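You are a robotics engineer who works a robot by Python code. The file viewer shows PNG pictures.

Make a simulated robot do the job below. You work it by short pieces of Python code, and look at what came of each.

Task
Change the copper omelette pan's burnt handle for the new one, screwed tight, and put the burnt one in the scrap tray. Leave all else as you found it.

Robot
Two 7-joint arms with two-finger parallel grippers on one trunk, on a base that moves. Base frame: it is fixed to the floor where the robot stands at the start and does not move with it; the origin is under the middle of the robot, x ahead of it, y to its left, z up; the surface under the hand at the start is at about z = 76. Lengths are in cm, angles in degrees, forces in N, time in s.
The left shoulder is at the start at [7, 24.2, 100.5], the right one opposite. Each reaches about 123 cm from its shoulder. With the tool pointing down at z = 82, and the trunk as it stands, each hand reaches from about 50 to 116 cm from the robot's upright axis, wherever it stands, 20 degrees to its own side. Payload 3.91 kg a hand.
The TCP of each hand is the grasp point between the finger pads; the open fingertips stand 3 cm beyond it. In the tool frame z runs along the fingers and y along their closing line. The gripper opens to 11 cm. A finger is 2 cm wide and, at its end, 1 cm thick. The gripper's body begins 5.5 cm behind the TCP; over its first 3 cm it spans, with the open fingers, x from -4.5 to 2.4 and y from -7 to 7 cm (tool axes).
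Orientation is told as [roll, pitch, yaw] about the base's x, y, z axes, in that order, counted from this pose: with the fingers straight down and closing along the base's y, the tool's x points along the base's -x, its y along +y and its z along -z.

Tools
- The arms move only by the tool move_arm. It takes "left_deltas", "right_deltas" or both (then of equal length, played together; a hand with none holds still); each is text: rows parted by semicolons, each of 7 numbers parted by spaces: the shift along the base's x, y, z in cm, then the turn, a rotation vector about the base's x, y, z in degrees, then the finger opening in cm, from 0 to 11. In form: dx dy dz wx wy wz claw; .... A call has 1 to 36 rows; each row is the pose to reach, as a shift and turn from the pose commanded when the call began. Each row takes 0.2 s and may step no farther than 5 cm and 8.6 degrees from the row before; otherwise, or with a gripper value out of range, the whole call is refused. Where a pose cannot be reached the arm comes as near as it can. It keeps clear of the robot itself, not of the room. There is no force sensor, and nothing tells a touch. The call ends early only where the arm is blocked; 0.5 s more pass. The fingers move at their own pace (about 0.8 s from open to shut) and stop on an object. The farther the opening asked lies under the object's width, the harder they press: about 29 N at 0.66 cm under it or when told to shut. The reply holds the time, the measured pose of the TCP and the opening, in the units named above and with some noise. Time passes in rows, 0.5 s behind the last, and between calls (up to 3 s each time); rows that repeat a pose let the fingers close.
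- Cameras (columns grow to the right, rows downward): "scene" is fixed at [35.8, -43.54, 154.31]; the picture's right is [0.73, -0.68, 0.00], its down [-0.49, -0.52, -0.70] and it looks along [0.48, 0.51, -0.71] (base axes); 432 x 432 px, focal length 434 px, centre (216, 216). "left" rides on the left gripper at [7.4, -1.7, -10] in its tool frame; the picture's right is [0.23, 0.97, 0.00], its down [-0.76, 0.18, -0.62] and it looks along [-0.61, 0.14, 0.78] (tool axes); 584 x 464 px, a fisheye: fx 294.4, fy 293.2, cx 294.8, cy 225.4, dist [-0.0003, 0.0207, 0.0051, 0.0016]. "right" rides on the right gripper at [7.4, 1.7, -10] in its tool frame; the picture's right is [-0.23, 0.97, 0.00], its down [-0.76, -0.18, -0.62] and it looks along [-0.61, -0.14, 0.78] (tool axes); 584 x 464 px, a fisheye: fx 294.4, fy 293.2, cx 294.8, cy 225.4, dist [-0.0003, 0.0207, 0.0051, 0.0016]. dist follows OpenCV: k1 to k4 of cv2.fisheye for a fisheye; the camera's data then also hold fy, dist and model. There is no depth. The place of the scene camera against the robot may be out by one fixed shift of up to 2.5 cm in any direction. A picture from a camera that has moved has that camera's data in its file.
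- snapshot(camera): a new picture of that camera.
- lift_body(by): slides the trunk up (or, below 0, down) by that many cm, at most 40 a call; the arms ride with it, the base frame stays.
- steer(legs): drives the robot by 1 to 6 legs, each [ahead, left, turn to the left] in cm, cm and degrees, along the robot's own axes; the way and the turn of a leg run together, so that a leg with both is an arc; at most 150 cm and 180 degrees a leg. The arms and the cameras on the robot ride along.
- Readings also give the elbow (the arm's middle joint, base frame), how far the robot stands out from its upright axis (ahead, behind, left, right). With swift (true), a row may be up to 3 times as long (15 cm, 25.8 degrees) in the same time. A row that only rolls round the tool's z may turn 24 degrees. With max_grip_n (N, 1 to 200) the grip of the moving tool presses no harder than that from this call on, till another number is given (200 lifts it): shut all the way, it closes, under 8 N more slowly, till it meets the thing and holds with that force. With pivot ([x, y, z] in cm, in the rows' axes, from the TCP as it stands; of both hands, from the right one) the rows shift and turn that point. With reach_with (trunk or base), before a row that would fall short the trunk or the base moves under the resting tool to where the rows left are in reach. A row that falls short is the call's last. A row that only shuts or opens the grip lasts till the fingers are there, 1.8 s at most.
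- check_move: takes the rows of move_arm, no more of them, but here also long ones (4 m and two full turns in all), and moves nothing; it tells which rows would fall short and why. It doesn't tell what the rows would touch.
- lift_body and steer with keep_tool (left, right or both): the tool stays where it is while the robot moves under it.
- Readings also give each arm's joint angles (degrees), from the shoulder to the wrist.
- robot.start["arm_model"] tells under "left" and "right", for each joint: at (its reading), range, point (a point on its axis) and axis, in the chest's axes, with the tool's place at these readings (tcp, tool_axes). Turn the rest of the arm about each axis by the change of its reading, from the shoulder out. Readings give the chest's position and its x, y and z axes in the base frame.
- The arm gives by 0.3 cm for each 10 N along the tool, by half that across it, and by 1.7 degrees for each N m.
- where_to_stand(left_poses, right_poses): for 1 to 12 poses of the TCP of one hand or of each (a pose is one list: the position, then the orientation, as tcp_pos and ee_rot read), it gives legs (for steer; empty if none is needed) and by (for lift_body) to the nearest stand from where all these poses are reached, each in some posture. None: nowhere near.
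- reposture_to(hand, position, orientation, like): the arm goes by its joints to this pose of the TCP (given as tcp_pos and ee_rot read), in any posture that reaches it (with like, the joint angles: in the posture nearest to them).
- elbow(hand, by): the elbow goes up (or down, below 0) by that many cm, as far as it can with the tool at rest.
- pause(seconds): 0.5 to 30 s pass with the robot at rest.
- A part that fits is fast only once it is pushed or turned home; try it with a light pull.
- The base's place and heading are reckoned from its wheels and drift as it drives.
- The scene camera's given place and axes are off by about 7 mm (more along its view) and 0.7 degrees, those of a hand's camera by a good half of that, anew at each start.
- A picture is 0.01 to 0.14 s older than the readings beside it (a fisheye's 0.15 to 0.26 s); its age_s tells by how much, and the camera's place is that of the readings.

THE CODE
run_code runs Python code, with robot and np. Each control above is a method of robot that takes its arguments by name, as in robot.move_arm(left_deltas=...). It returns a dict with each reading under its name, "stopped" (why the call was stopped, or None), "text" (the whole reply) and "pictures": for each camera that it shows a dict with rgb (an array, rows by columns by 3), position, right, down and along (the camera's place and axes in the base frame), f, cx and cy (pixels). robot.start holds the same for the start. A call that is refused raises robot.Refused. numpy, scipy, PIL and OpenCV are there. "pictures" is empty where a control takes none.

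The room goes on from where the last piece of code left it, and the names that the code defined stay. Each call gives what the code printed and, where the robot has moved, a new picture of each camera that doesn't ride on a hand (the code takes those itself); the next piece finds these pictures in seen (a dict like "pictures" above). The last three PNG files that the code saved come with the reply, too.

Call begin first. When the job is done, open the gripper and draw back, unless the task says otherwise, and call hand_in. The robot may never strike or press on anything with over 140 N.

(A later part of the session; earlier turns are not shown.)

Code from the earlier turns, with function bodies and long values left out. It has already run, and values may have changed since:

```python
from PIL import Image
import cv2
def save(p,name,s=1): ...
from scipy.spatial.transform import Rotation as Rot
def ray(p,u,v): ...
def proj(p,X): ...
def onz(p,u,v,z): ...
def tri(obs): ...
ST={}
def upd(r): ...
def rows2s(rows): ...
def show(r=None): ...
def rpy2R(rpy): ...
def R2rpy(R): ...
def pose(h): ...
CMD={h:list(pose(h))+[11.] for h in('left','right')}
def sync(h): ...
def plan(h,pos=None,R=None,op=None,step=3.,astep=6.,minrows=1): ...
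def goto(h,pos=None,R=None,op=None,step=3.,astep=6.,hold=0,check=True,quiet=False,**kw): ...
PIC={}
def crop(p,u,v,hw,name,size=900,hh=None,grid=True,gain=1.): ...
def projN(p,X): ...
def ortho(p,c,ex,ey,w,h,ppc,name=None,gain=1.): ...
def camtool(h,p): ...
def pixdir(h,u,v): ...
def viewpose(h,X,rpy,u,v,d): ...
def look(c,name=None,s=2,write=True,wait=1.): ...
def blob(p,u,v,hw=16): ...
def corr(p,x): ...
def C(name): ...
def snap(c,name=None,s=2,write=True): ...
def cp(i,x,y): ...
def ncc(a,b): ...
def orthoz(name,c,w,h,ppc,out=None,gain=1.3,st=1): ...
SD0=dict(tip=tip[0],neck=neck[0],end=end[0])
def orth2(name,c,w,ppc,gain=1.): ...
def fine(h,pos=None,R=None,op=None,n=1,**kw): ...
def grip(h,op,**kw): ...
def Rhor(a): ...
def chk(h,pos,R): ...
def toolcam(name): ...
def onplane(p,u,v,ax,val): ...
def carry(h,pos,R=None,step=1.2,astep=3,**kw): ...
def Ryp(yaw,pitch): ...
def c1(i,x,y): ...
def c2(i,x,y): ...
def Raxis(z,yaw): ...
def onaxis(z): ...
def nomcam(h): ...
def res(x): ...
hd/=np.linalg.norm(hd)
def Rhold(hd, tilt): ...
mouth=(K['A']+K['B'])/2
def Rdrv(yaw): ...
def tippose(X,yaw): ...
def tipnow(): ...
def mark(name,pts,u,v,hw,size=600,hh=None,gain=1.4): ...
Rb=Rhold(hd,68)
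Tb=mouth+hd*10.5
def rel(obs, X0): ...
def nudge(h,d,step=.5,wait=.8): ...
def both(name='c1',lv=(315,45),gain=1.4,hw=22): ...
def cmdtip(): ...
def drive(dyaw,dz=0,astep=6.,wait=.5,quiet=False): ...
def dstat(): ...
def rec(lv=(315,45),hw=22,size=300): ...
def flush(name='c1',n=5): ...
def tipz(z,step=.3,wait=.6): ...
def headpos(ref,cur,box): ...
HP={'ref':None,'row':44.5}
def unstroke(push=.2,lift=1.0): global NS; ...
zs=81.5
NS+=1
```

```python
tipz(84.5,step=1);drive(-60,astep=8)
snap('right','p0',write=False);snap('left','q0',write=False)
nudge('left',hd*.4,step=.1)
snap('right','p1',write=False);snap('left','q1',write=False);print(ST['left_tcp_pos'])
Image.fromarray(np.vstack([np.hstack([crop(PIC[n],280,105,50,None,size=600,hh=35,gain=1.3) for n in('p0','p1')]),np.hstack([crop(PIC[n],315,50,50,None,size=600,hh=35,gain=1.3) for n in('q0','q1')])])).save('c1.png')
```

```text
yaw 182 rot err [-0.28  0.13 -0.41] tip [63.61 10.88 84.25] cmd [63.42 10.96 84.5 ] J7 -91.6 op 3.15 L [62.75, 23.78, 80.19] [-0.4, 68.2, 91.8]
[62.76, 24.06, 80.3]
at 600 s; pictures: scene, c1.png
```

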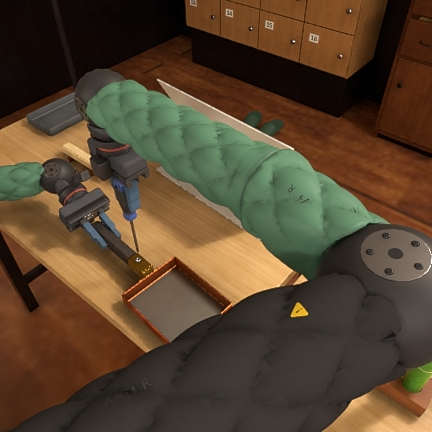

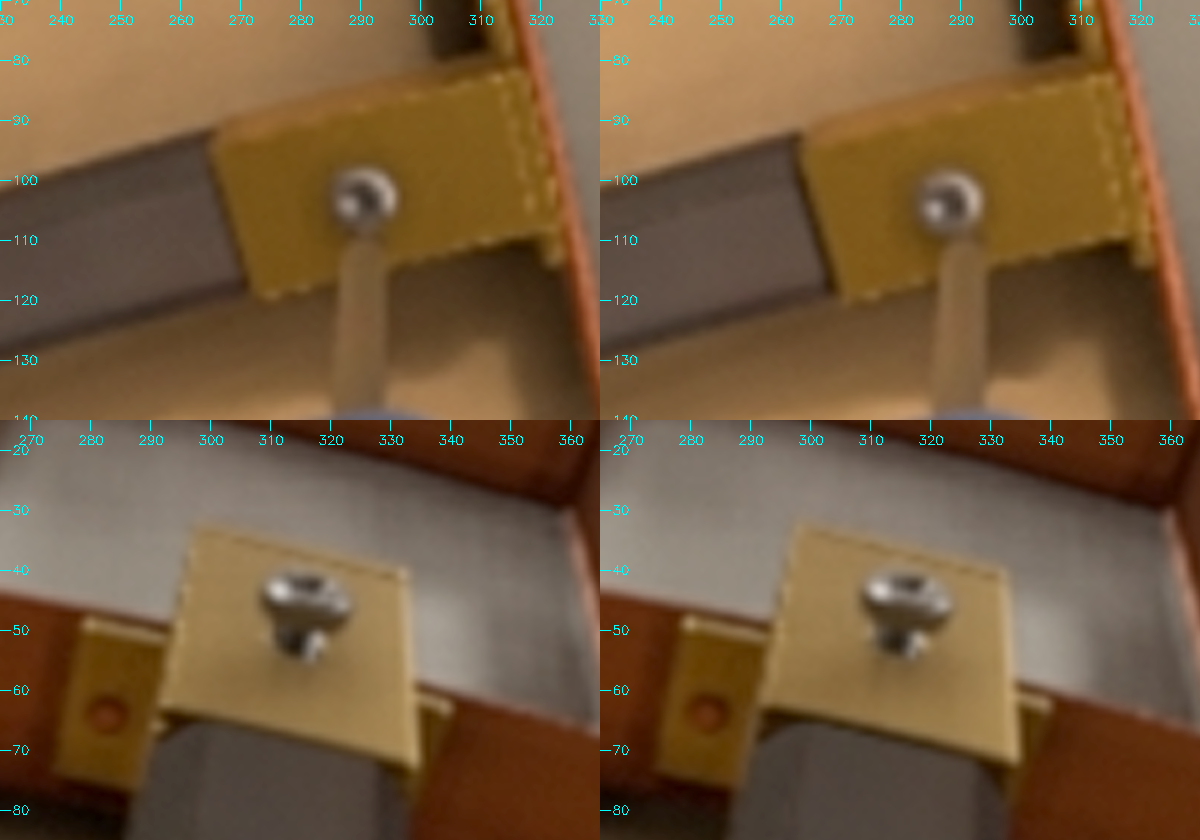

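```python
nudge('left',-hd*.45,step=.1)
print(ST['left_tcp_pos'])
grip('left',5)
snap('right','p2',write=False)
goto('left',CMD['left'][0]+[0,3,7],step=1.5,quiet=True)
carry('right',*tippose([66,6,90],182),quiet=True)
goto('left',[65,38,96],[0,0,30],op=6.5,quiet=True)
goto('left',[66,39,98],[0,-30,-40],quiet=True)
goto('left',[67,36,97],Rhor(-50));show()
Image.fromarray(np.hstack([crop(PIC[n],280,105,50,None,size=600,hh=35,gain=1.3) for n in('p0','p2')])).save('c1.png')
```

```text
[62.85, 23.68, 80.33]
left grip 5.04 [62.75, 23.65, 80.26] [-0.5, 68.3, 91.9] None
left at [67.09 36.02 97.1 ] [69.8, -89.6, -120.0] err [0.09 0.02 0.1 ] [ 0.35 -0.2  -0.2 ] open 6.53 J [-2.0, 66.6, -7.8, 121.5, 143.0, -18.9, -78.1]
left [67.09, 36.02, 97.1] [69.8, -89.6, -120.0] open 6.53 J [-2.0, 66.6, -7.8, 121.5, 143.0, -18.9, -78.1] elb [10.07, 73.88, 95.63]
right [66.06, 6.18, 106.86] [0.5, 0.8, -178.3] open 3.15 J [101.2, 24.8, -93.0, 110.1, 99.0, -88.2, -96.9] elb [56.85, -43.71, 127.44]
t 616.0 stopped None chest [0.85, 0.4, 117.78] base [0.04, 0.26, -0.1]
at 616 s; pictures: scene, c1.png
```

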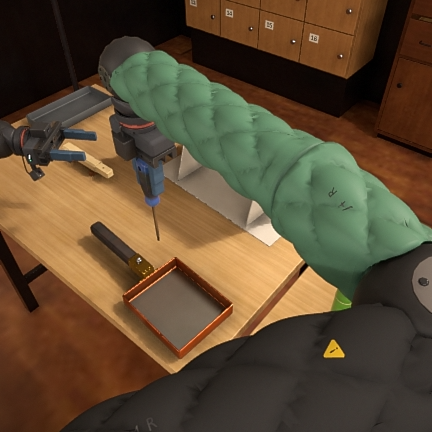

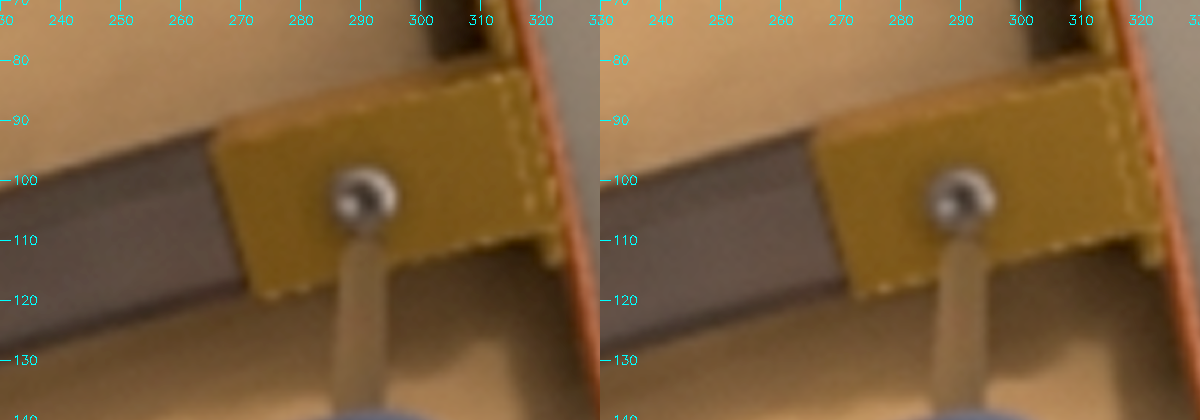

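```python
HO=np.array([73.6,28.5,81.5])
carry('right',*tippose([74,18,88],90),astep=6,quiet=True)
carry('right',*tippose([76,25,83],40),astep=6,quiet=True)
fine('right',*tippose(HO,40),step=1)
Gp=tipnow()+[0,0,15.65];Rl=Rhor(-50);print(Gp)
fine('left',Gp-5.5*Rl[:,2],Rl,op=6,step=1)
snap('left','h1',write=False)
fine('left',Gp-1.55*Rl[:,2],Rl,op=6,step=.7)
snap('left','h2',write=False);snap('right','h3',write=False)
pp=[(Gp,(255,0,0)),(Gp-[0,0,5.5],(0,255,0))]
Image.fromarray(np.hstack([mark(n,pp,300,160,110,size=450,hh=150,gain=1.7) for n in('h1','h2','h3')])).save('c1.png');show()
```

```text
right at [73.64 28.79 98.37] [0.0, 0.9, 39.9] err [ 0.01  0.32 -0.19] [-0.21 -0.1  -0.1 ] open 3.15 J [100.9, -1.3, -102.9, 80.4, 103.4, -79.4, 39.3]
[73.64 28.76 96.96]
left at [69.94 32.98 96.96] [63.5, -89.8, -113.5] err [-0.17  0.01  0.  ] [ 0.18 -0.08  0.  ] open 6.03 J [8.9, 64.7, -17.9, 120.1, 134.4, -16.6, -69.9]
left at [72.68 29.89 96.82] [-88.4, -89.6, 38.9] err [ 0.04 -0.05 -0.14] [-0.25  0.31  0.5 ] open 6.03 J [18.4, 63.5, -27.8, 118.7, 129.3, -13.1, -64.3]
left [72.68, 29.89, 96.82] [-88.4, -89.6, 38.9] open 6.03 J [18.4, 63.5, -27.8, 118.7, 129.3, -13.1, -64.3] elb [18.36, 71.53, 94.1]
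right [73.64, 28.78, 98.37] [0.0, 0.9, 39.9] open 3.15 J [100.9, -1.3, -102.9, 80.5, 103.4, -79.4, 39.4] elb [60.33, -19.39, 126.86]
t 632.8 stopped None chest [0.99, 0.55, 117.51] base [0.04, 0.25, -0.1]
at 633 s; pictures: scene, c1.png
```

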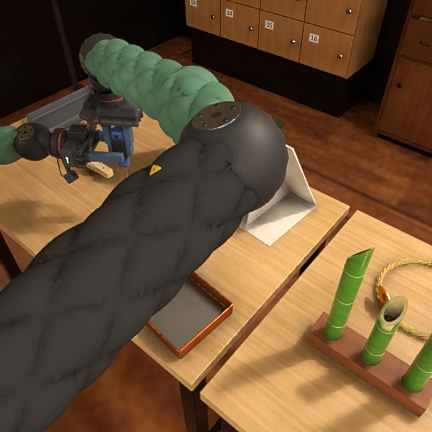

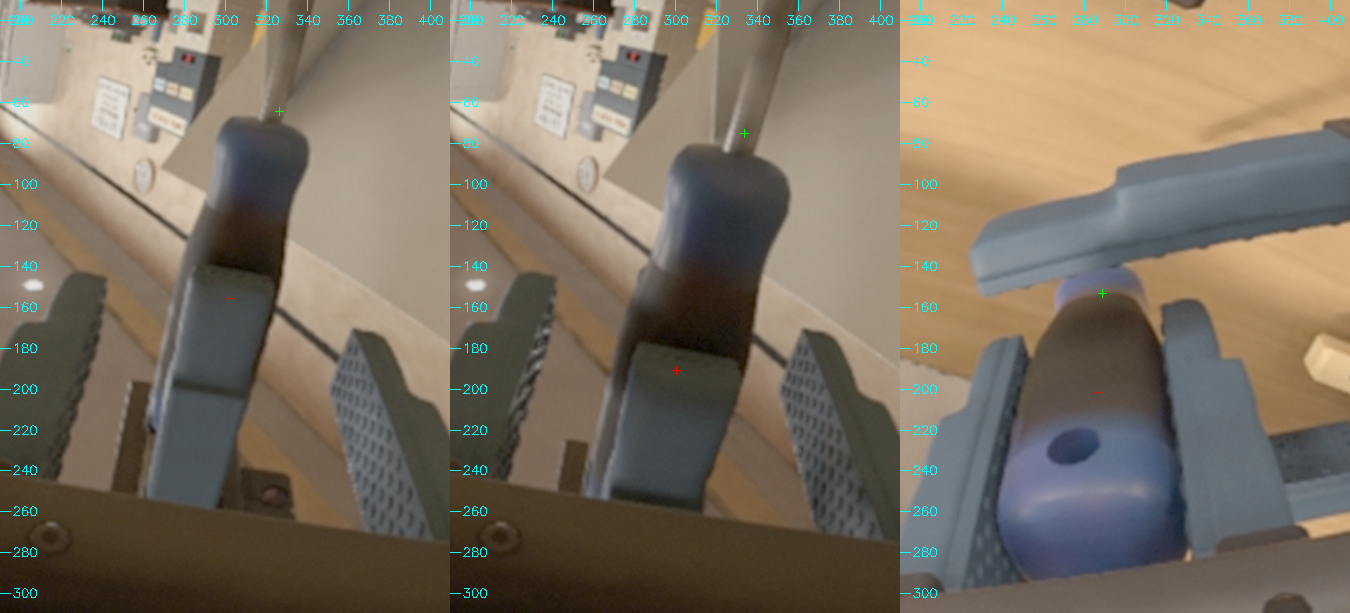

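```python
grip('left',0);print(ST['right_opening'],ST['right_tcp_pos'])
assert 2.6<ST['left_opening']<3.2
snap('left','h1',write=False)
grip('right',4.3);print(ST['left_opening'])
HOR=pose('right');HOL=pose('left')
snap('right','hr0',write=False)
goto('right',CMD['right'][0]+[0,0,9],step=1)
look('left','hl0',write=False);snap('right','hr1',write=False)
Image.fromarray(np.hstack([crop(PIC[n],300,160,110,None,size=340,hh=150,gain=1.7) for n in('h1','hl0','hr0','hr1')])).save('c1.png');show()
```

```text
left grip 2.92 [72.71, 29.91, 96.83] [-92.0, -89.5, 42.4] None
3.15 [73.62, 28.77, 98.38]
right grip 4.36 [73.54, 28.71, 98.56] [0.1, 1.1, 39.9] None
2.92
right at [ 73.5   28.85 107.54] [0.1, 1.1, 39.9] err [-0.13  0.38 -0.02] [-0.26  0.12 -0.1 ] open 4.36 J [105.4, -0.9, -99.0, 79.7, 107.2, -84.4, 38.6]
left [72.69, 29.9, 96.82] [-90.2, -89.4, 40.5] open 2.92 J [18.1, 63.3, -27.6, 118.6, 129.4, -13.2, -64.5] elb [18.1, 71.93, 94.12]
right [73.51, 28.84, 107.54] [0.1, 1.1, 39.9] open 4.36 J [105.4, -0.9, -99.0, 79.7, 107.1, -84.4, 38.6] elb [59.18, -19.9, 131.43]
t 639.3 stopped None chest [1.07, 0.66, 117.72] base [0.04, 0.25, -0.1]
at 639 s; pictures: scene, c1.png
```

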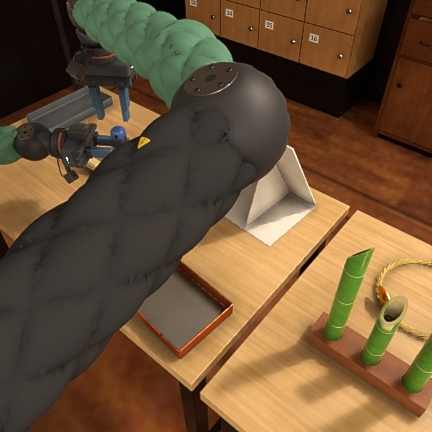

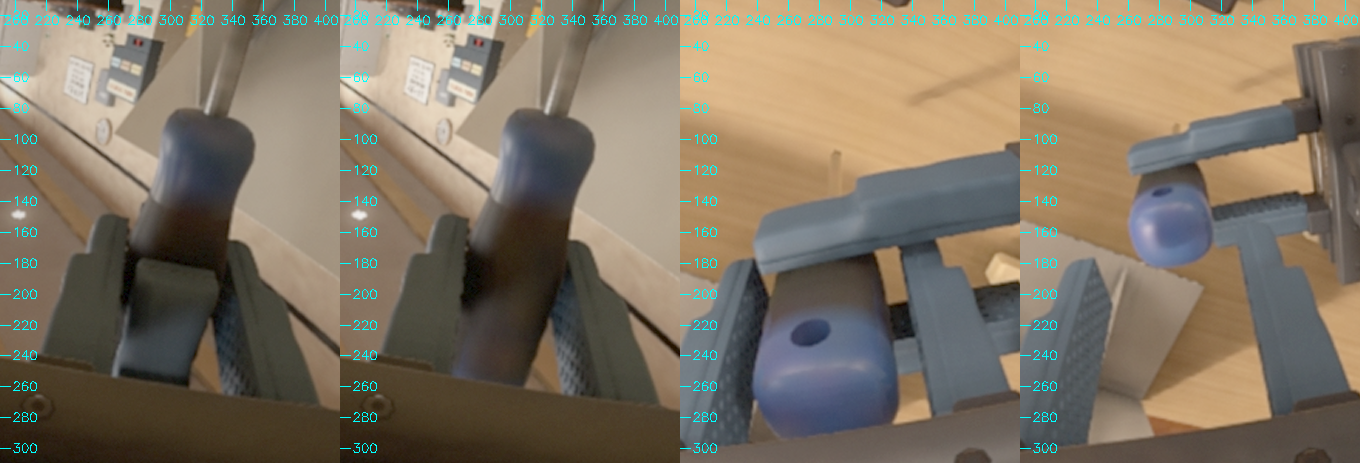

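```python
goto('right',[65,3,106],[0,0,40],quiet=True)
ax0=(SD0['end']-SD0['tip']);ax0/=np.linalg.norm(ax0)
G0=SD0['neck']+5.2*ax0
tx=-ax0.copy();tx[2]=-.04;tx/=np.linalg.norm(tx);tz=np.array([0,0,-1.]);tz-=tz@tx*tx;tz/=np.linalg.norm(tz);Rg0=np.array([tx,np.cross(tz,tx),tz]).T
Tg0=G0-1.55*tz;Tg0[2]=79.05;print(Tg0)
def to_rest():
    carry('left',[75,32,91.5],Rot.from_euler('z',-45,degrees=True).as_matrix()@rpy2R([0,-40,0]),quiet=True)
    carry('left',[76,36,88],[0,0,-30],quiet=True)
    carry('left',[79,48,87],[0,0,50],quiet=True)
    carry('left',[86,60,86.5],Rg0,quiet=True)
    carry('left',Tg0+[0,0,5],Rg0,quiet=True)
to_rest()
fine('left',Tg0+[0,0,1.2],Rg0,step=.8)
snap('left','g1',write=False)
for dz in (.6,.3,.1):
    goto('left',Tg0+[0,0,dz],step=.3,quiet=True);upd(robot.pause(seconds=.6));print(CMD['left'][0],ST['left_tcp_pos'],ST['left_ee_rot'],ST['left_opening'])
snap('left','g2',write=False)
Image.fromarray(np.hstack([crop(PIC[n],300,140,110,None,size=550,hh=140,gain=1.5) for n in('g1','g2')])).save('c1.png')
```

```text
[94.57 63.85 79.05]
left at [94.68 63.83 80.35] [-0.1, -2.4, 99.4] err [ 0.11 -0.02  0.1 ] [ 0.12 -0.08 -0.14] open 2.92 J [74.8, 48.8, -81.5, 53.1, 81.3, -81.4, 103.9]
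[94.57 63.85 79.65] [94.73, 63.72, 79.71] [-0.1, -2.4, 99.4] 2.92
[94.57 63.85 79.35] [94.74, 63.65, 79.42] [-0.1, -2.5, 99.4] 2.92
[94.57 63.85 79.15] [94.78, 63.73, 79.22] [0.0, -2.4, 99.4] 2.92
at 669 s; pictures: scene, c1.png
```

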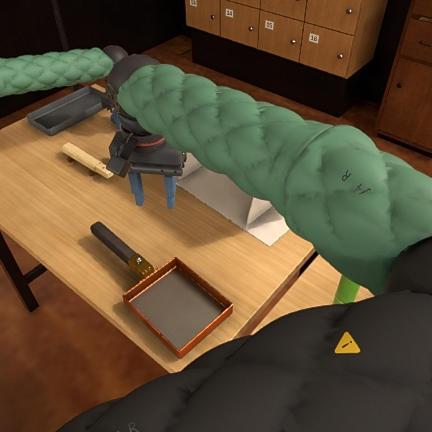

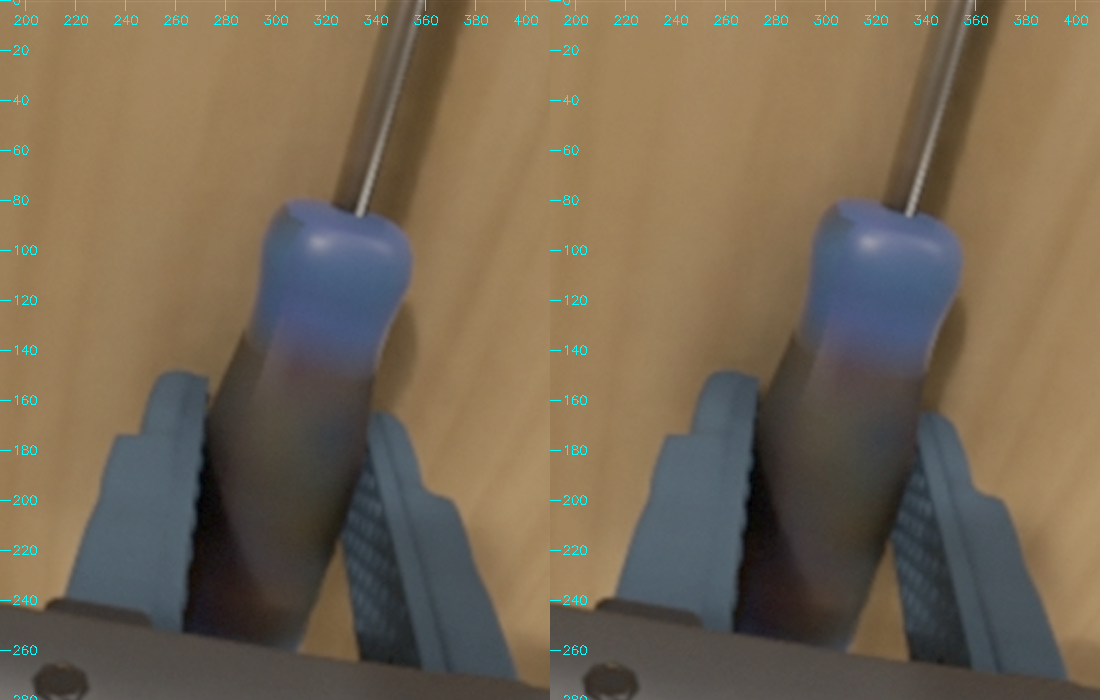

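```python
for dz in (-.08,-.22):
    goto('left',Tg0+[0,0,dz],step=.3,quiet=True);upd(robot.pause(seconds=.6));print(CMD['left'][0],ST['left_tcp_pos'],ST['left_ee_rot'],ST['left_opening'])
    if ST['left_tcp_pos'][2]-CMD['left'][0][2]>.15: break
PARK=pose('left');snap('left','park0',write=False)
grip('left',3.6);upd(robot.pause(seconds=1));grip('left',5.5)
snap('left','park1',write=False)
goto('left',Tg0+[0,0,8],step=1.5,quiet=True)
look('left','park2',write=False)
Image.fromarray(np.hstack([crop(PIC[n],300,140,110,None,size=440,hh=140,gain=1.5) for n in('park0','park1','park2')])).save('c1.png')
```

```text
[94.57 63.85 78.97] [94.66, 63.69, 79.12] [0.0, -2.4, 99.4] 2.92
left grip 3.62 [94.65, 63.73, 79.14] [0.0, -2.4, 99.4] None
left grip 5.52 [94.64, 63.68, 79.09] [0.0, -2.4, 99.4] None
at 677 s; pictures: scene, c1.png
```

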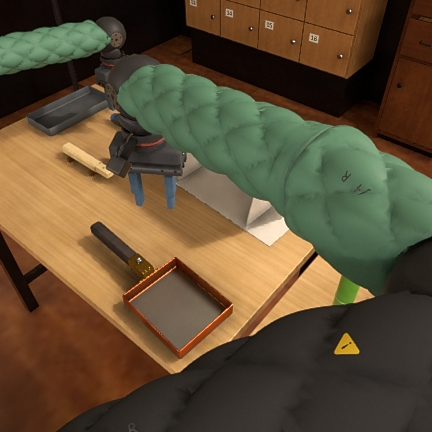

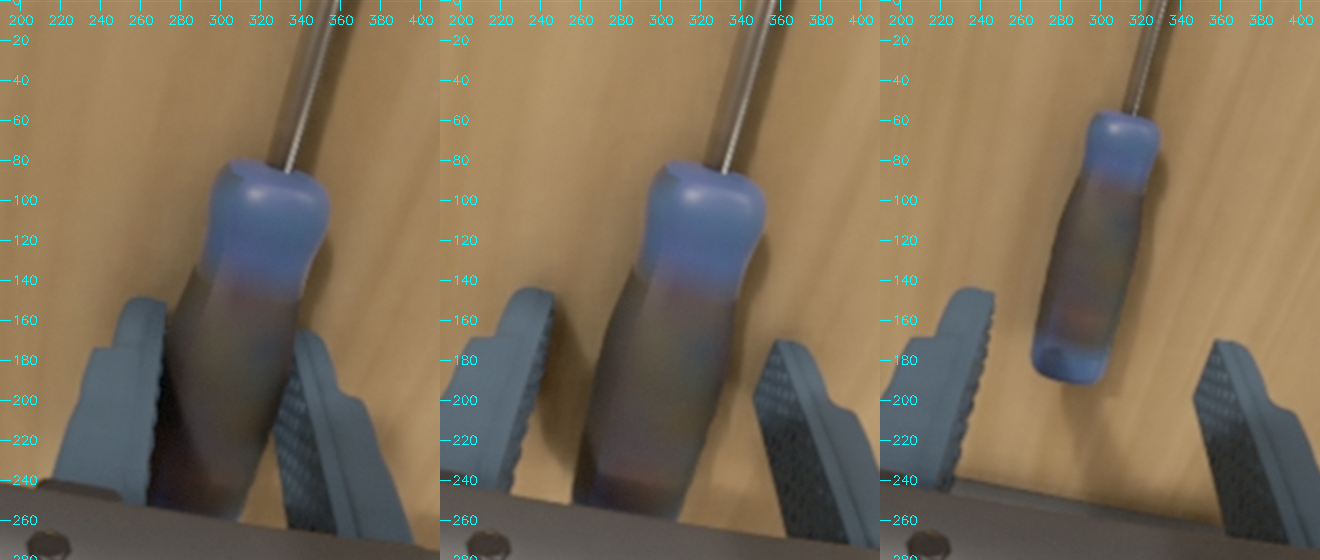

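```python
goto('left',[80,52,96],[0,0,70],quiet=True)
goto('left',[64,34,92],Rb,op=5,quiet=True)
goto('left',Tb+[0,1,5],Rb,quiet=True)
goto('right',[63.4,10.9,92],[0,0,92],op=3,quiet=True)
fine('right',[63.4,10.95,86.5],[0,0,92],op=2.4,step=1.5)
fine('left',Tb,Rb,op=5,step=1)
grip('left',0)
snap('left','e1',write=False);snap('right','e2',write=False)
S1=np.array([63.37,10.99,81.7]);tr,Rr=pose('right')
pp=[(S1,(255,0,0)),(tr+Rr@[0,0,3.03],(0,255,0))]
Image.fromarray(np.hstack([mark('e1',pp,315,45,45),mark('e2',pp,290,165,45)])).save('c1.png')
```

```text
right at [63.63 11.01 86.38] [-0.1, 0.1, 91.9] err [ 0.23  0.06 -0.12] [-0.1 -0.1 -0.1] open 2.44 J [94.3, 17.6, -108.0, 108.9, 87.9, -72.8, -0.8]
left at [62.76 23.85 80.3 ] [-0.1, 67.9, 92.2] err [-0.12  0.12  0.1 ] [ 0.1  -0.03  0.29] open 5.01 J [48.5, 67.6, -74.6, 112.2, 140.3, -40.1, 91.6]
left grip 2.93 [62.75, 23.88, 80.3] [-0.7, 68.4, 91.8] None
at 695 s; pictures: scene, c1.png
```

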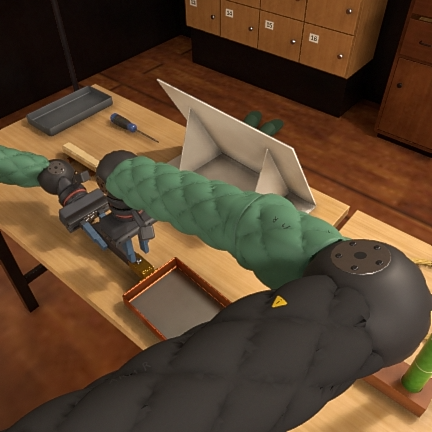

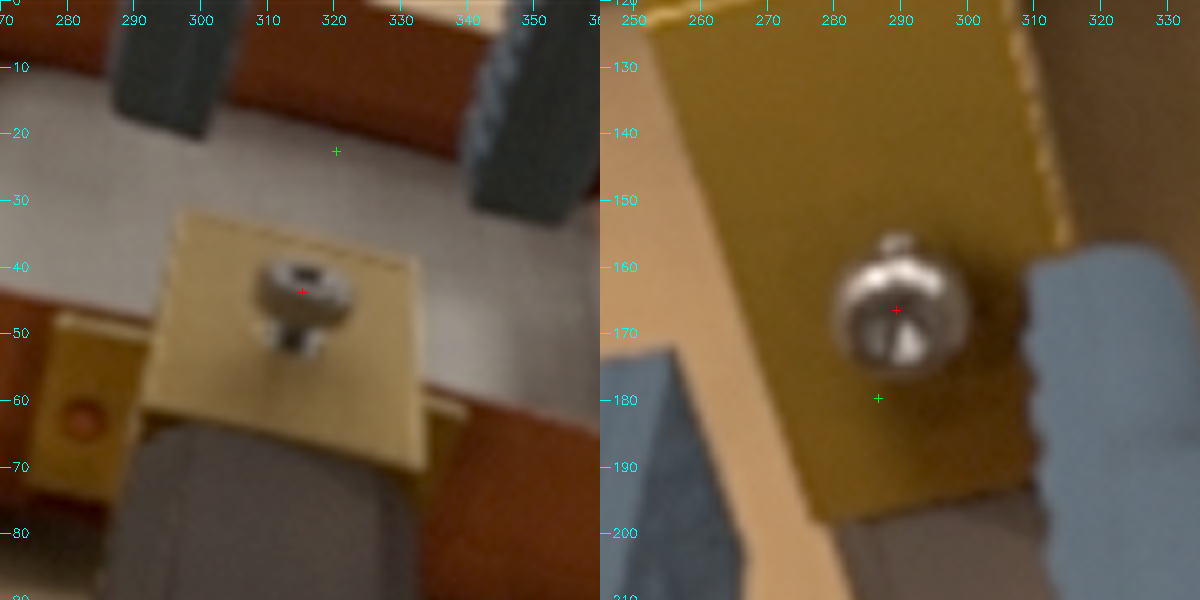

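```python
def servo(h,pos,R=None,tol=.06,n=4,rtol=.35):
    pos=np.array(pos,float);R=CMD[h][1] if R is None else (rpy2R(R) if np.shape(R)==(3,) else R)
    for i in range(n):
        p,Rm=pose(h);e=pos-p;w=Rot.from_matrix(R@Rm.T).as_rotvec(degrees=True)
        if np.abs(e).max()<tol and np.abs(w).max()<rtol: break
        g=1 if np.linalg.norm(e)>.4 else .8
        goto(h,CMD[h][0]+e*g,Rot.from_rotvec(w*g,degrees=True).as_matrix()@CMD[h][1],step=.6,astep=2,quiet=True,check=False);upd(robot.pause(seconds=.6))
    p,Rm=pose(h);print(h,'servo',i,'at',p,'err',p-pos,Rot.from_matrix(Rm@R.T).as_rotvec(degrees=True))
servo('right',[63.33,11.05,85.2],[0,0,92])
servo('right',[63.33,11.05,84.25],[0,0,92])
snap('left','e1',write=False);snap('right','e2',write=False)
tr,Rr=pose('right')
pp=[(S1,(255,0,0)),(tr+Rr@[0,0,3.03],(0,255,0))]
Image.fromarray(np.hstack([mark('e1',pp,315,45,45),mark('e2',pp,290,175,45)])).save('c1.png')
```

```text
right servo 3 at [63.16 11.11 85.22] err [-0.17  0.06  0.02] [ 0.22 -0.39  0.4 ]
right servo 3 at [63.19 10.96 84.28] err [-0.14 -0.09  0.03] [-0.1 -0.  -0.1]
at 704 s; pictures: scene, c1.png
```

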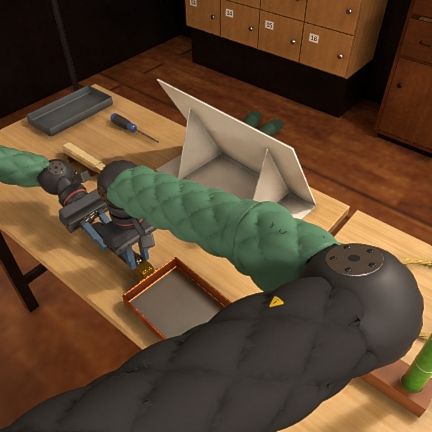

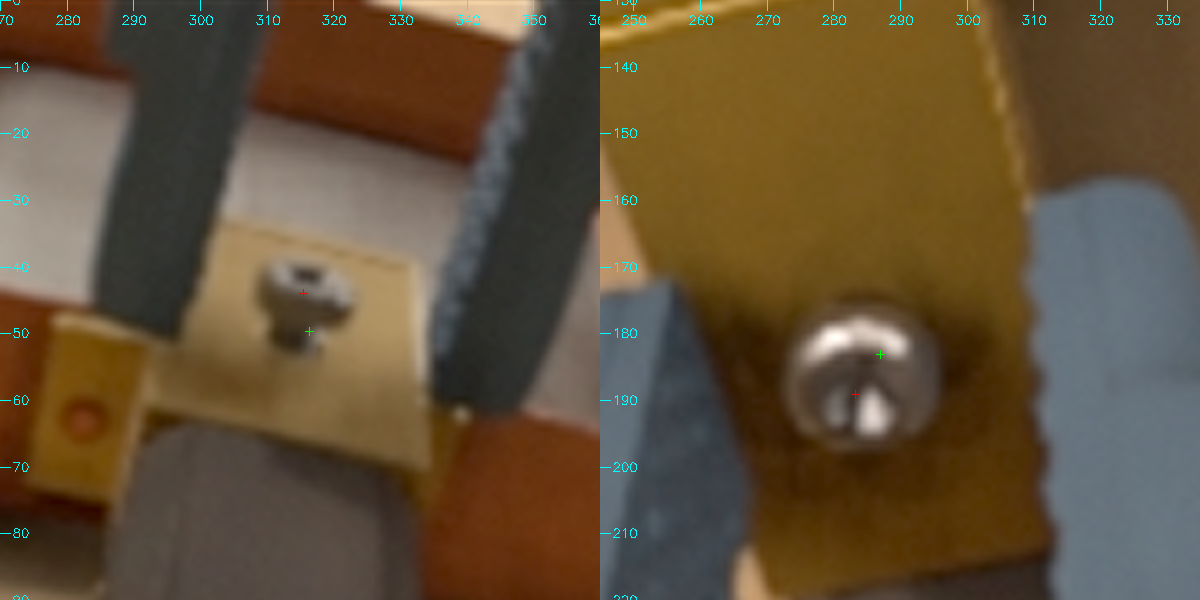

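```python
def settle(h,pos,tol=(.07,.07,.07),n=8,g=.5):
    pos=np.array(pos,float)
    for i in range(n):
        e=pos-pose(h)[0]
        if (np.abs(e)<tol).all(): break
        goto(h,CMD[h][0]+e*g,step=.5,quiet=True,check=False);upd(robot.pause(seconds=.6))
    print(h,'settle',i,pose(h)[0],'err',pose(h)[0]-pos,ST[h+'_ee_rot'])
settle('right',[63.33,11.0,84.16],tol=(.07,.15,.06))
snap('right','s0',write=False)
grip('right',0,max_grip_n=10);upd(robot.pause(seconds=1));print(ST['right_opening'])
SPICK=pose('right');SPICKCMD=[CMD['right'][0].copy(),CMD['right'][1].copy()]
snap('left','s1l',write=False);snap('right','s1r',write=False)
nudge('right',np.array([0,0,.5]),step=.15);print(ST['right_opening'],ST['right_tcp_pos'],ST['left_tcp_pos'])
snap('left','s2l',write=False);snap('right','s2r',write=False)
Image.fromarray(np.vstack([np.hstack([mark(a,[],315,45,35,size=500),mark(b,[],290,180,35,size=500)]) for a,b in(('s1l','s1r'),('s2l','s2r'))])).save('c1.png')
```

```text
right settle 7 [63.29 10.99 84.23] err [-0.04 -0.01  0.07] [0.0, 0.1, 91.9]
right grip 1.01 [63.36, 10.9, 84.36] [-0.1, 0.0, 91.9] None
1.01
1.01 [63.43, 10.87, 84.74] [62.75, 23.86, 80.3]
at 718 s; pictures: scene, c1.png
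```

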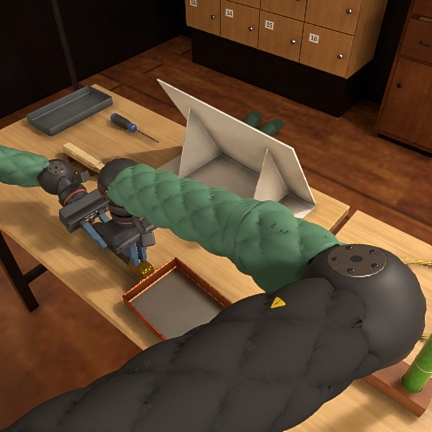

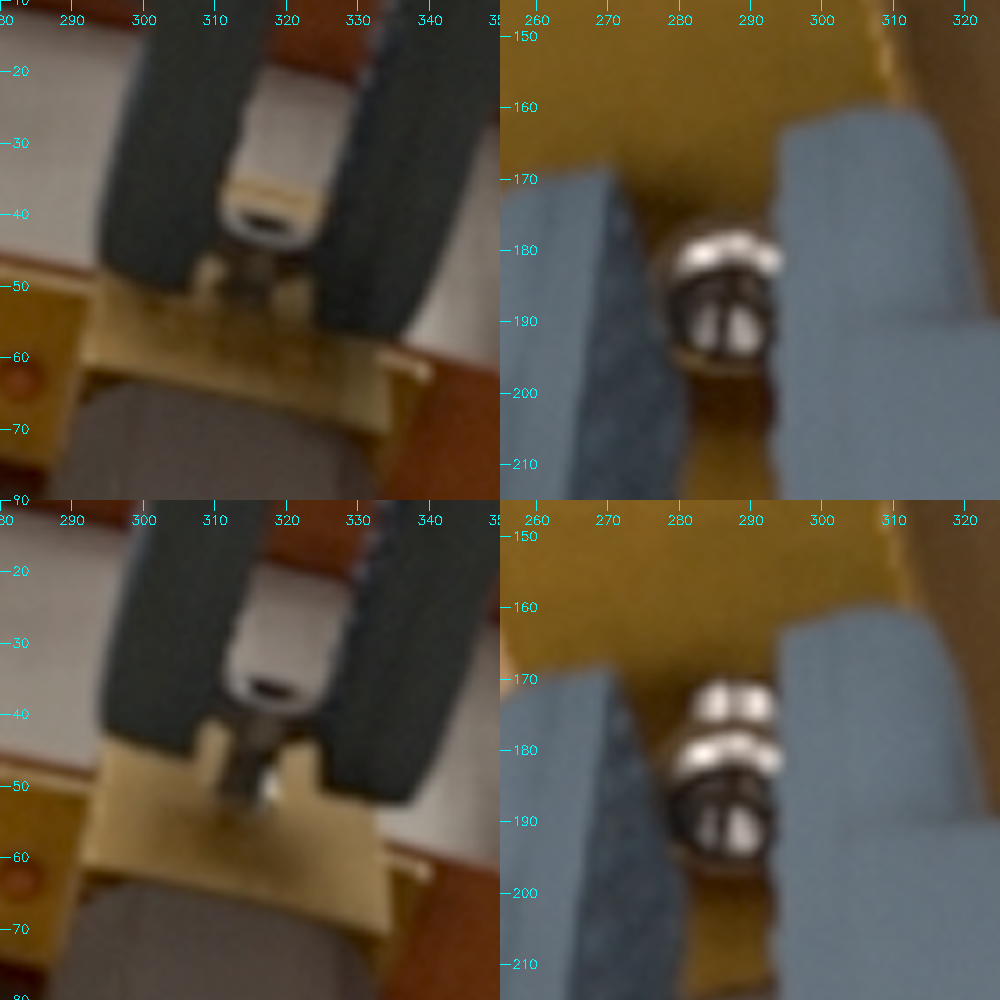

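```python
ims=[]
for dz in (.5,.5,.6):
    nudge('right',np.array([0,0,dz]),step=.15);print(ST['right_opening'],ST['right_tcp_pos'],ST['left_tcp_pos'])
    snap('left','s3l',write=False);snap('right','s3r',write=False)
    ims.append(np.vstack([mark('s3l',[],315,38,30,size=420,gain=1.6),mark('s3r',[],290,175,30,size=420)]))
Image.fromarray(np.hstack(ims)).save('c1.png')
```

```text
1.01 [63.26, 10.89, 85.26] [62.75, 23.86, 80.3]
1.01 [63.5, 11.01, 85.58] [62.75, 23.86, 80.3]
1.01 [63.4, 11.01, 86.39] [62.75, 23.86, 80.3]
at 724 s; pictures: scene, c1.png
```

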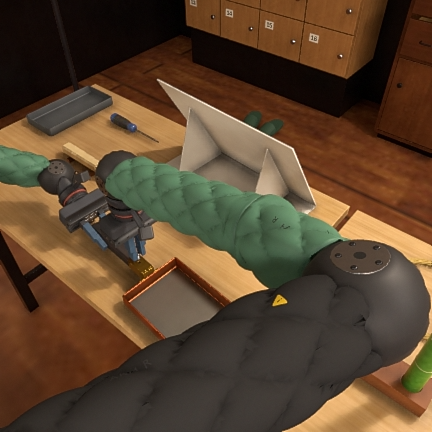

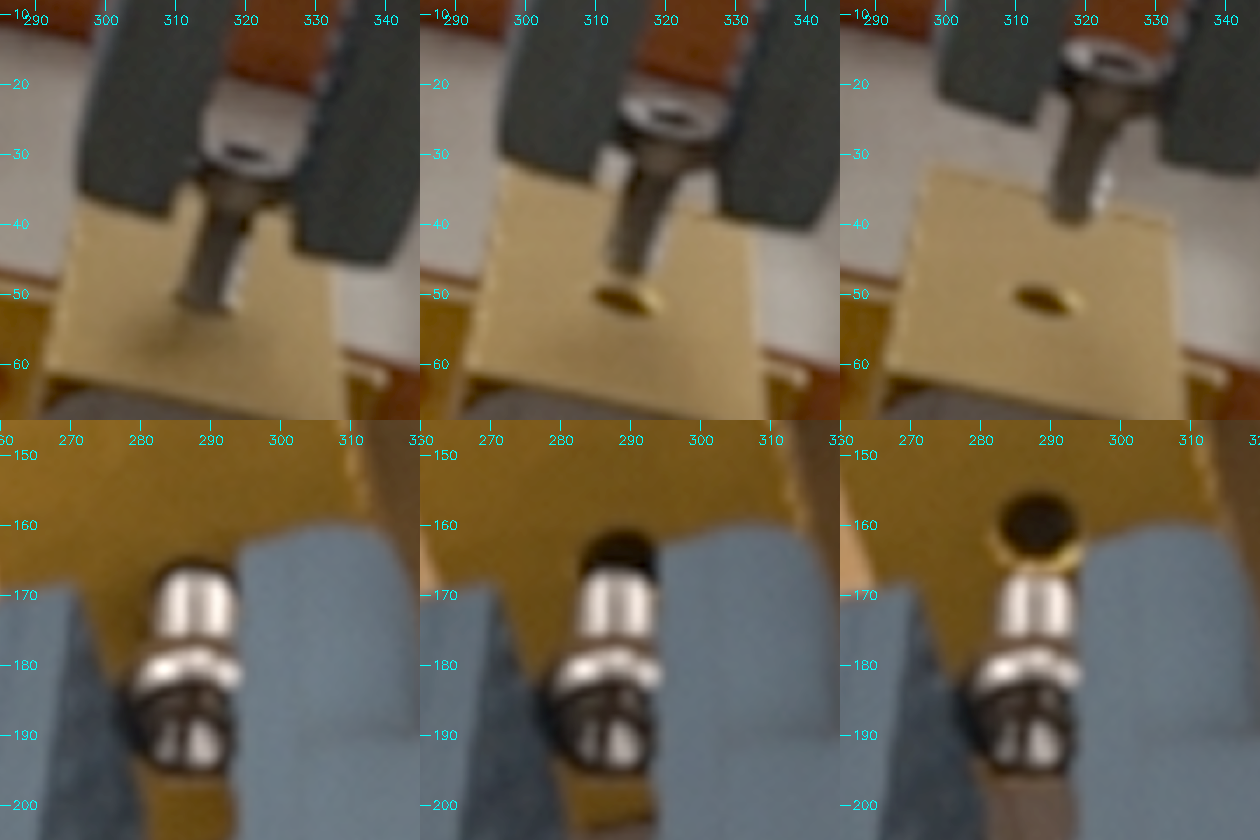

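```python
snap('right','screwref',write=False);snap('left','screwrefL',write=False)
carry('right',[63.4,11,88],quiet=True)
carry('right',[63.6,4.5,88],quiet=True)
look('right','p0',write=False)
ims=[crop(PIC['p0'],305,235,60,None,size=420,gain=1.3)]
print(proj(C('p0'),mouth))
for d in (.4,.5):
    nudge('left',hd*d,step=.1);print(ST['left_tcp_pos'],ST['left_ee_rot'],CMD['left'][0])
    snap('right','p1',write=False);snap('left','q1',write=False)
    ims.append(crop(PIC['p1'],305,235,60,None,size=420,gain=1.3))
Image.fromarray(np.hstack(ims)).save('c1.png');crop(PIC['q1'],315,60,60,'c2',size=700,gain=1.4)
```

```text
[321.99 252.17]
[62.65, 24.38, 80.21] [-0.7, 68.5, 91.7] [62.87 24.13 80.2 ]
[62.7, 24.79, 80.23] [-0.6, 68.5, 91.6] [62.85 24.63 80.2 ]
at 733 s; pictures: scene, c1.png, c2.png
```

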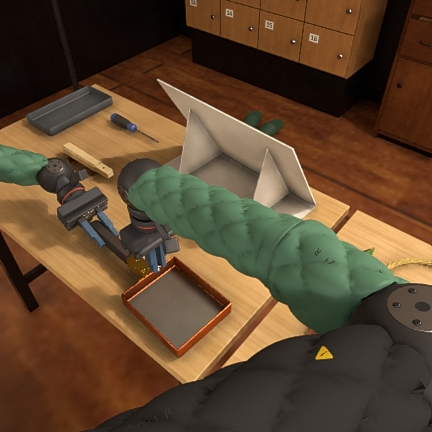

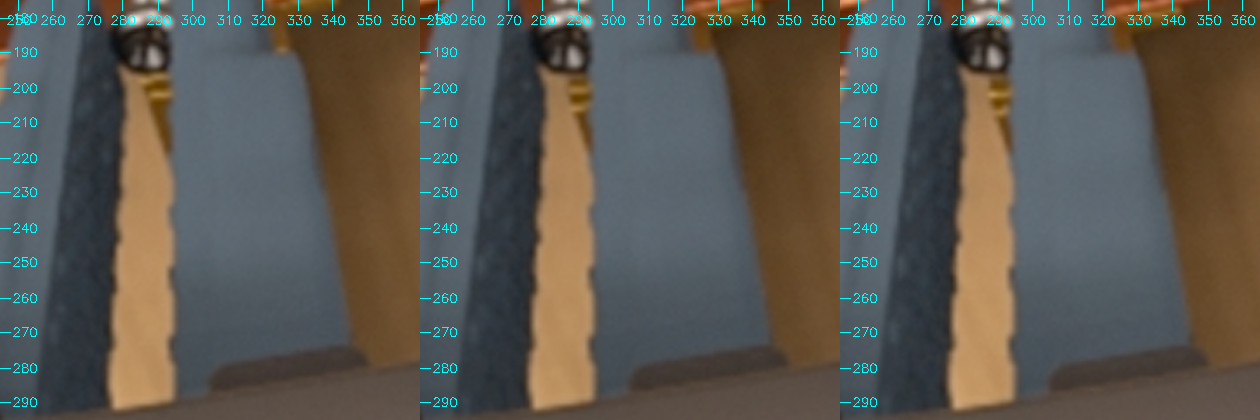

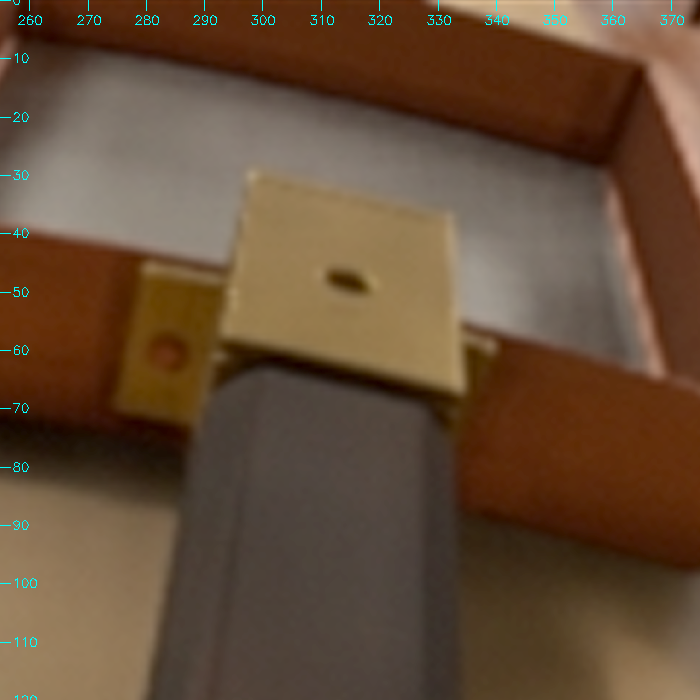

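```python
carry('right',[63.9,-4.5,87],quiet=True)
look('right','p2',s=1.5)
orthoz('p2',[64,-4,79.5],16,18,50,'c1')
```

```text
at 736 s; pictures: scene, p2.png, c1.png
```

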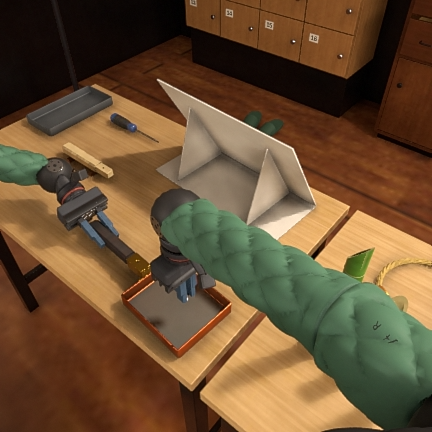

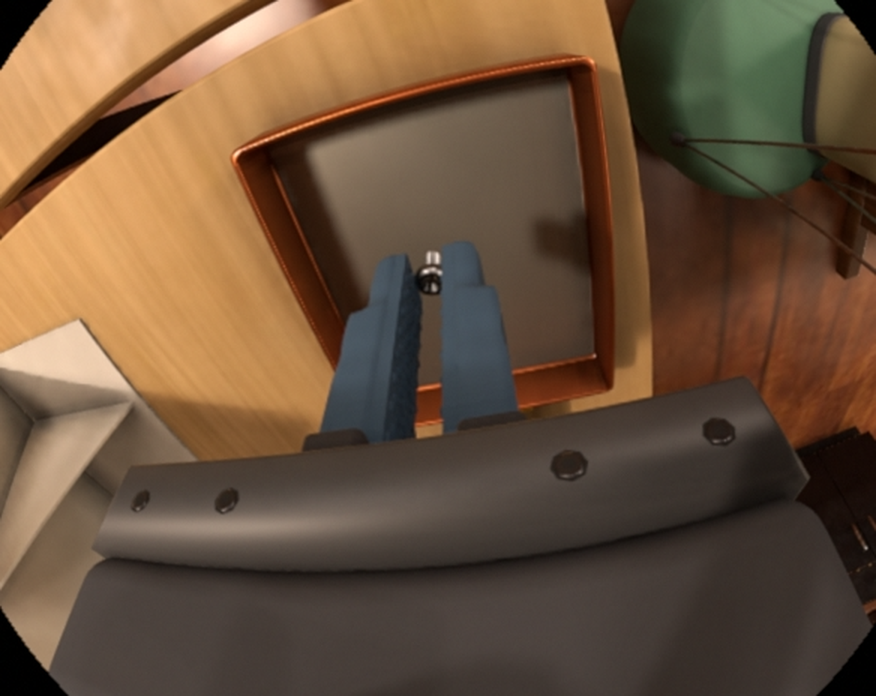

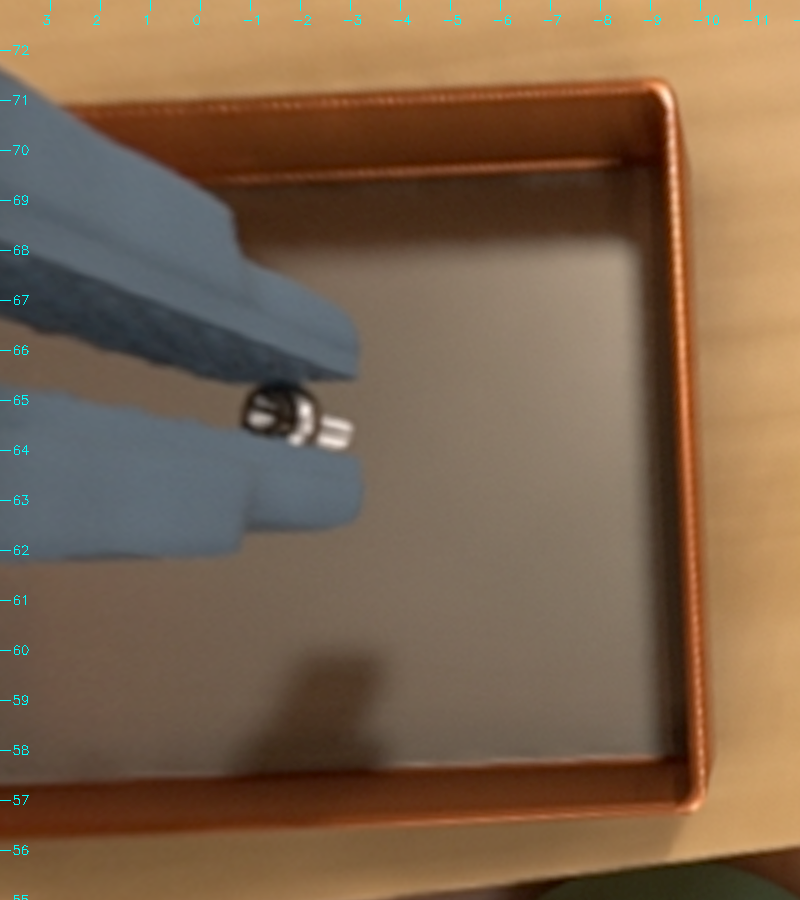

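```python
carry('right',[64.0,-7.2,84],quiet=True,step=.8)
carry('right',[64.0,-7.2,81.4],step=.5)
carry('right',[64.05,-8.35,81.4],step=.2)
look('right','p3',write=False);snap('left','q2',write=False)
for d in (.5,.5):
    nudge('left',hd*d,step=.1);print(ST['left_tcp_pos'],ST['left_ee_rot'],CMD['left'][0],ST['right_tcp_pos'],ST['right_opening'])
snap('right','p4',write=False);snap('left','q3',write=False)
Image.fromarray(np.vstack([np.hstack([crop(PIC[n],290,175,60,None,size=600,hh=40,gain=1.3) for n in('p3','p4')]),np.hstack([crop(PIC[n],315,45,60,None,size=600,hh=45,gain=1.4) for n in('q2','q3')])])).save('c1.png')
```

```text
right at [64.19 -7.18 81.28] [0.0, 0.0, 91.9] err [ 0.19  0.02 -0.12] [-0.05 -0.1  -0.28] open 1.01 J [92.8, 35.6, -113.4, 116.3, 81.7, -69.4, -10.1]
right at [64.3  -8.31 81.33] [-0.1, 0.0, 91.9] err [ 0.25  0.04 -0.07] [-0.05 -0.2  -0.28] open 1.01 J [92.8, 36.7, -113.5, 116.6, 81.5, -69.5, -10.9]
[62.61, 25.24, 80.14] [-0.7, 68.4, 91.5] [62.83 25.13 80.2 ] [64.29, -8.33, 81.34] 1.01
[62.57, 25.64, 80.09] [-0.6, 68.7, 91.8] [62.82 25.63 80.2 ] [64.28, -8.27, 81.35] 1.01
at 746 s; pictures: scene, c1.png
```

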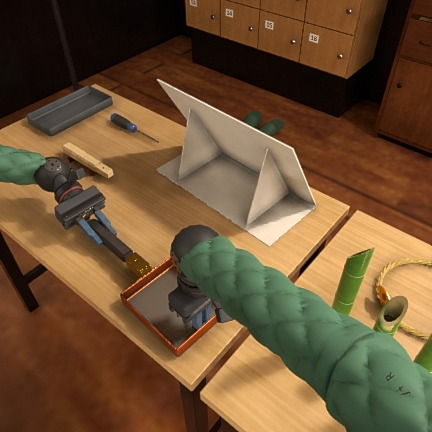

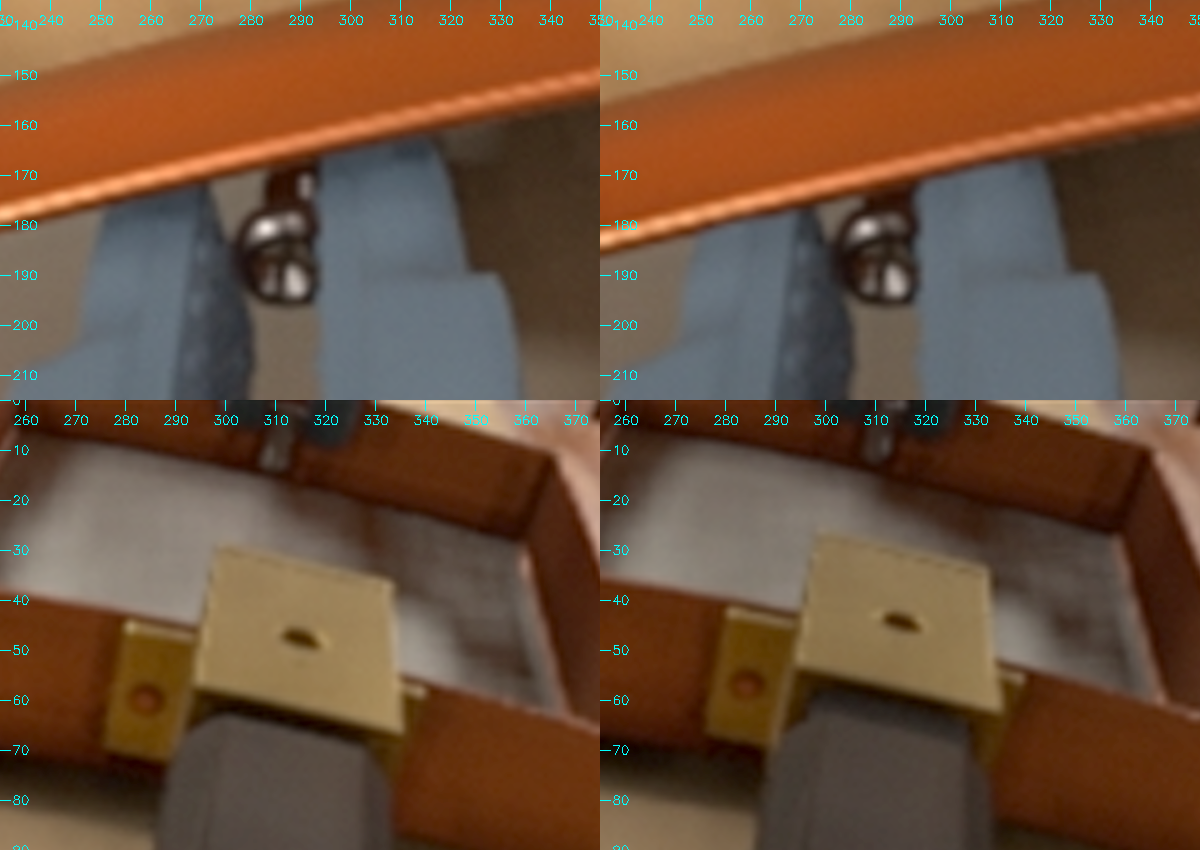

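```python
ims=[]
for d in (hd*1.2+[.1,0,.12],hd*1.3,hd*1.3,hd*1.5):
    nudge('left',d,step=.15);print(ST['left_tcp_pos'],ST['left_ee_rot'],CMD['left'][0],ST['left_opening'],ST['right_tcp_pos'],ST['right_opening'])
    snap('left','q4',write=False);ims.append(crop(PIC['q4'],315,50,45,None,size=600,hh=45,gain=1.5))
Image.fromarray(np.vstack([np.hstack(ims[:2]),np.hstack(ims[2:])])).save('c1.png')
```

```text
[62.6, 27.13, 80.38] [-0.3, 68.0, 91.8] [62.87 26.83 80.32] 2.93 [64.3, -8.33, 81.35] 1.01
[62.68, 28.4, 80.35] [-0.3, 68.1, 91.6] [62.83 28.13 80.32] 2.93 [64.3, -8.34, 81.35] 1.01
[62.42, 29.78, 80.27] [-0.3, 68.3, 91.8] [62.78 29.43 80.32] 2.93 [64.31, -8.35, 81.34] 1.01
[62.53, 31.19, 80.11] [-0.3, 68.3, 91.8] [62.73 30.93 80.32] 2.93 [64.31, -8.35, 81.34] 1.01
at 758 s; pictures: scene, c1.png
```

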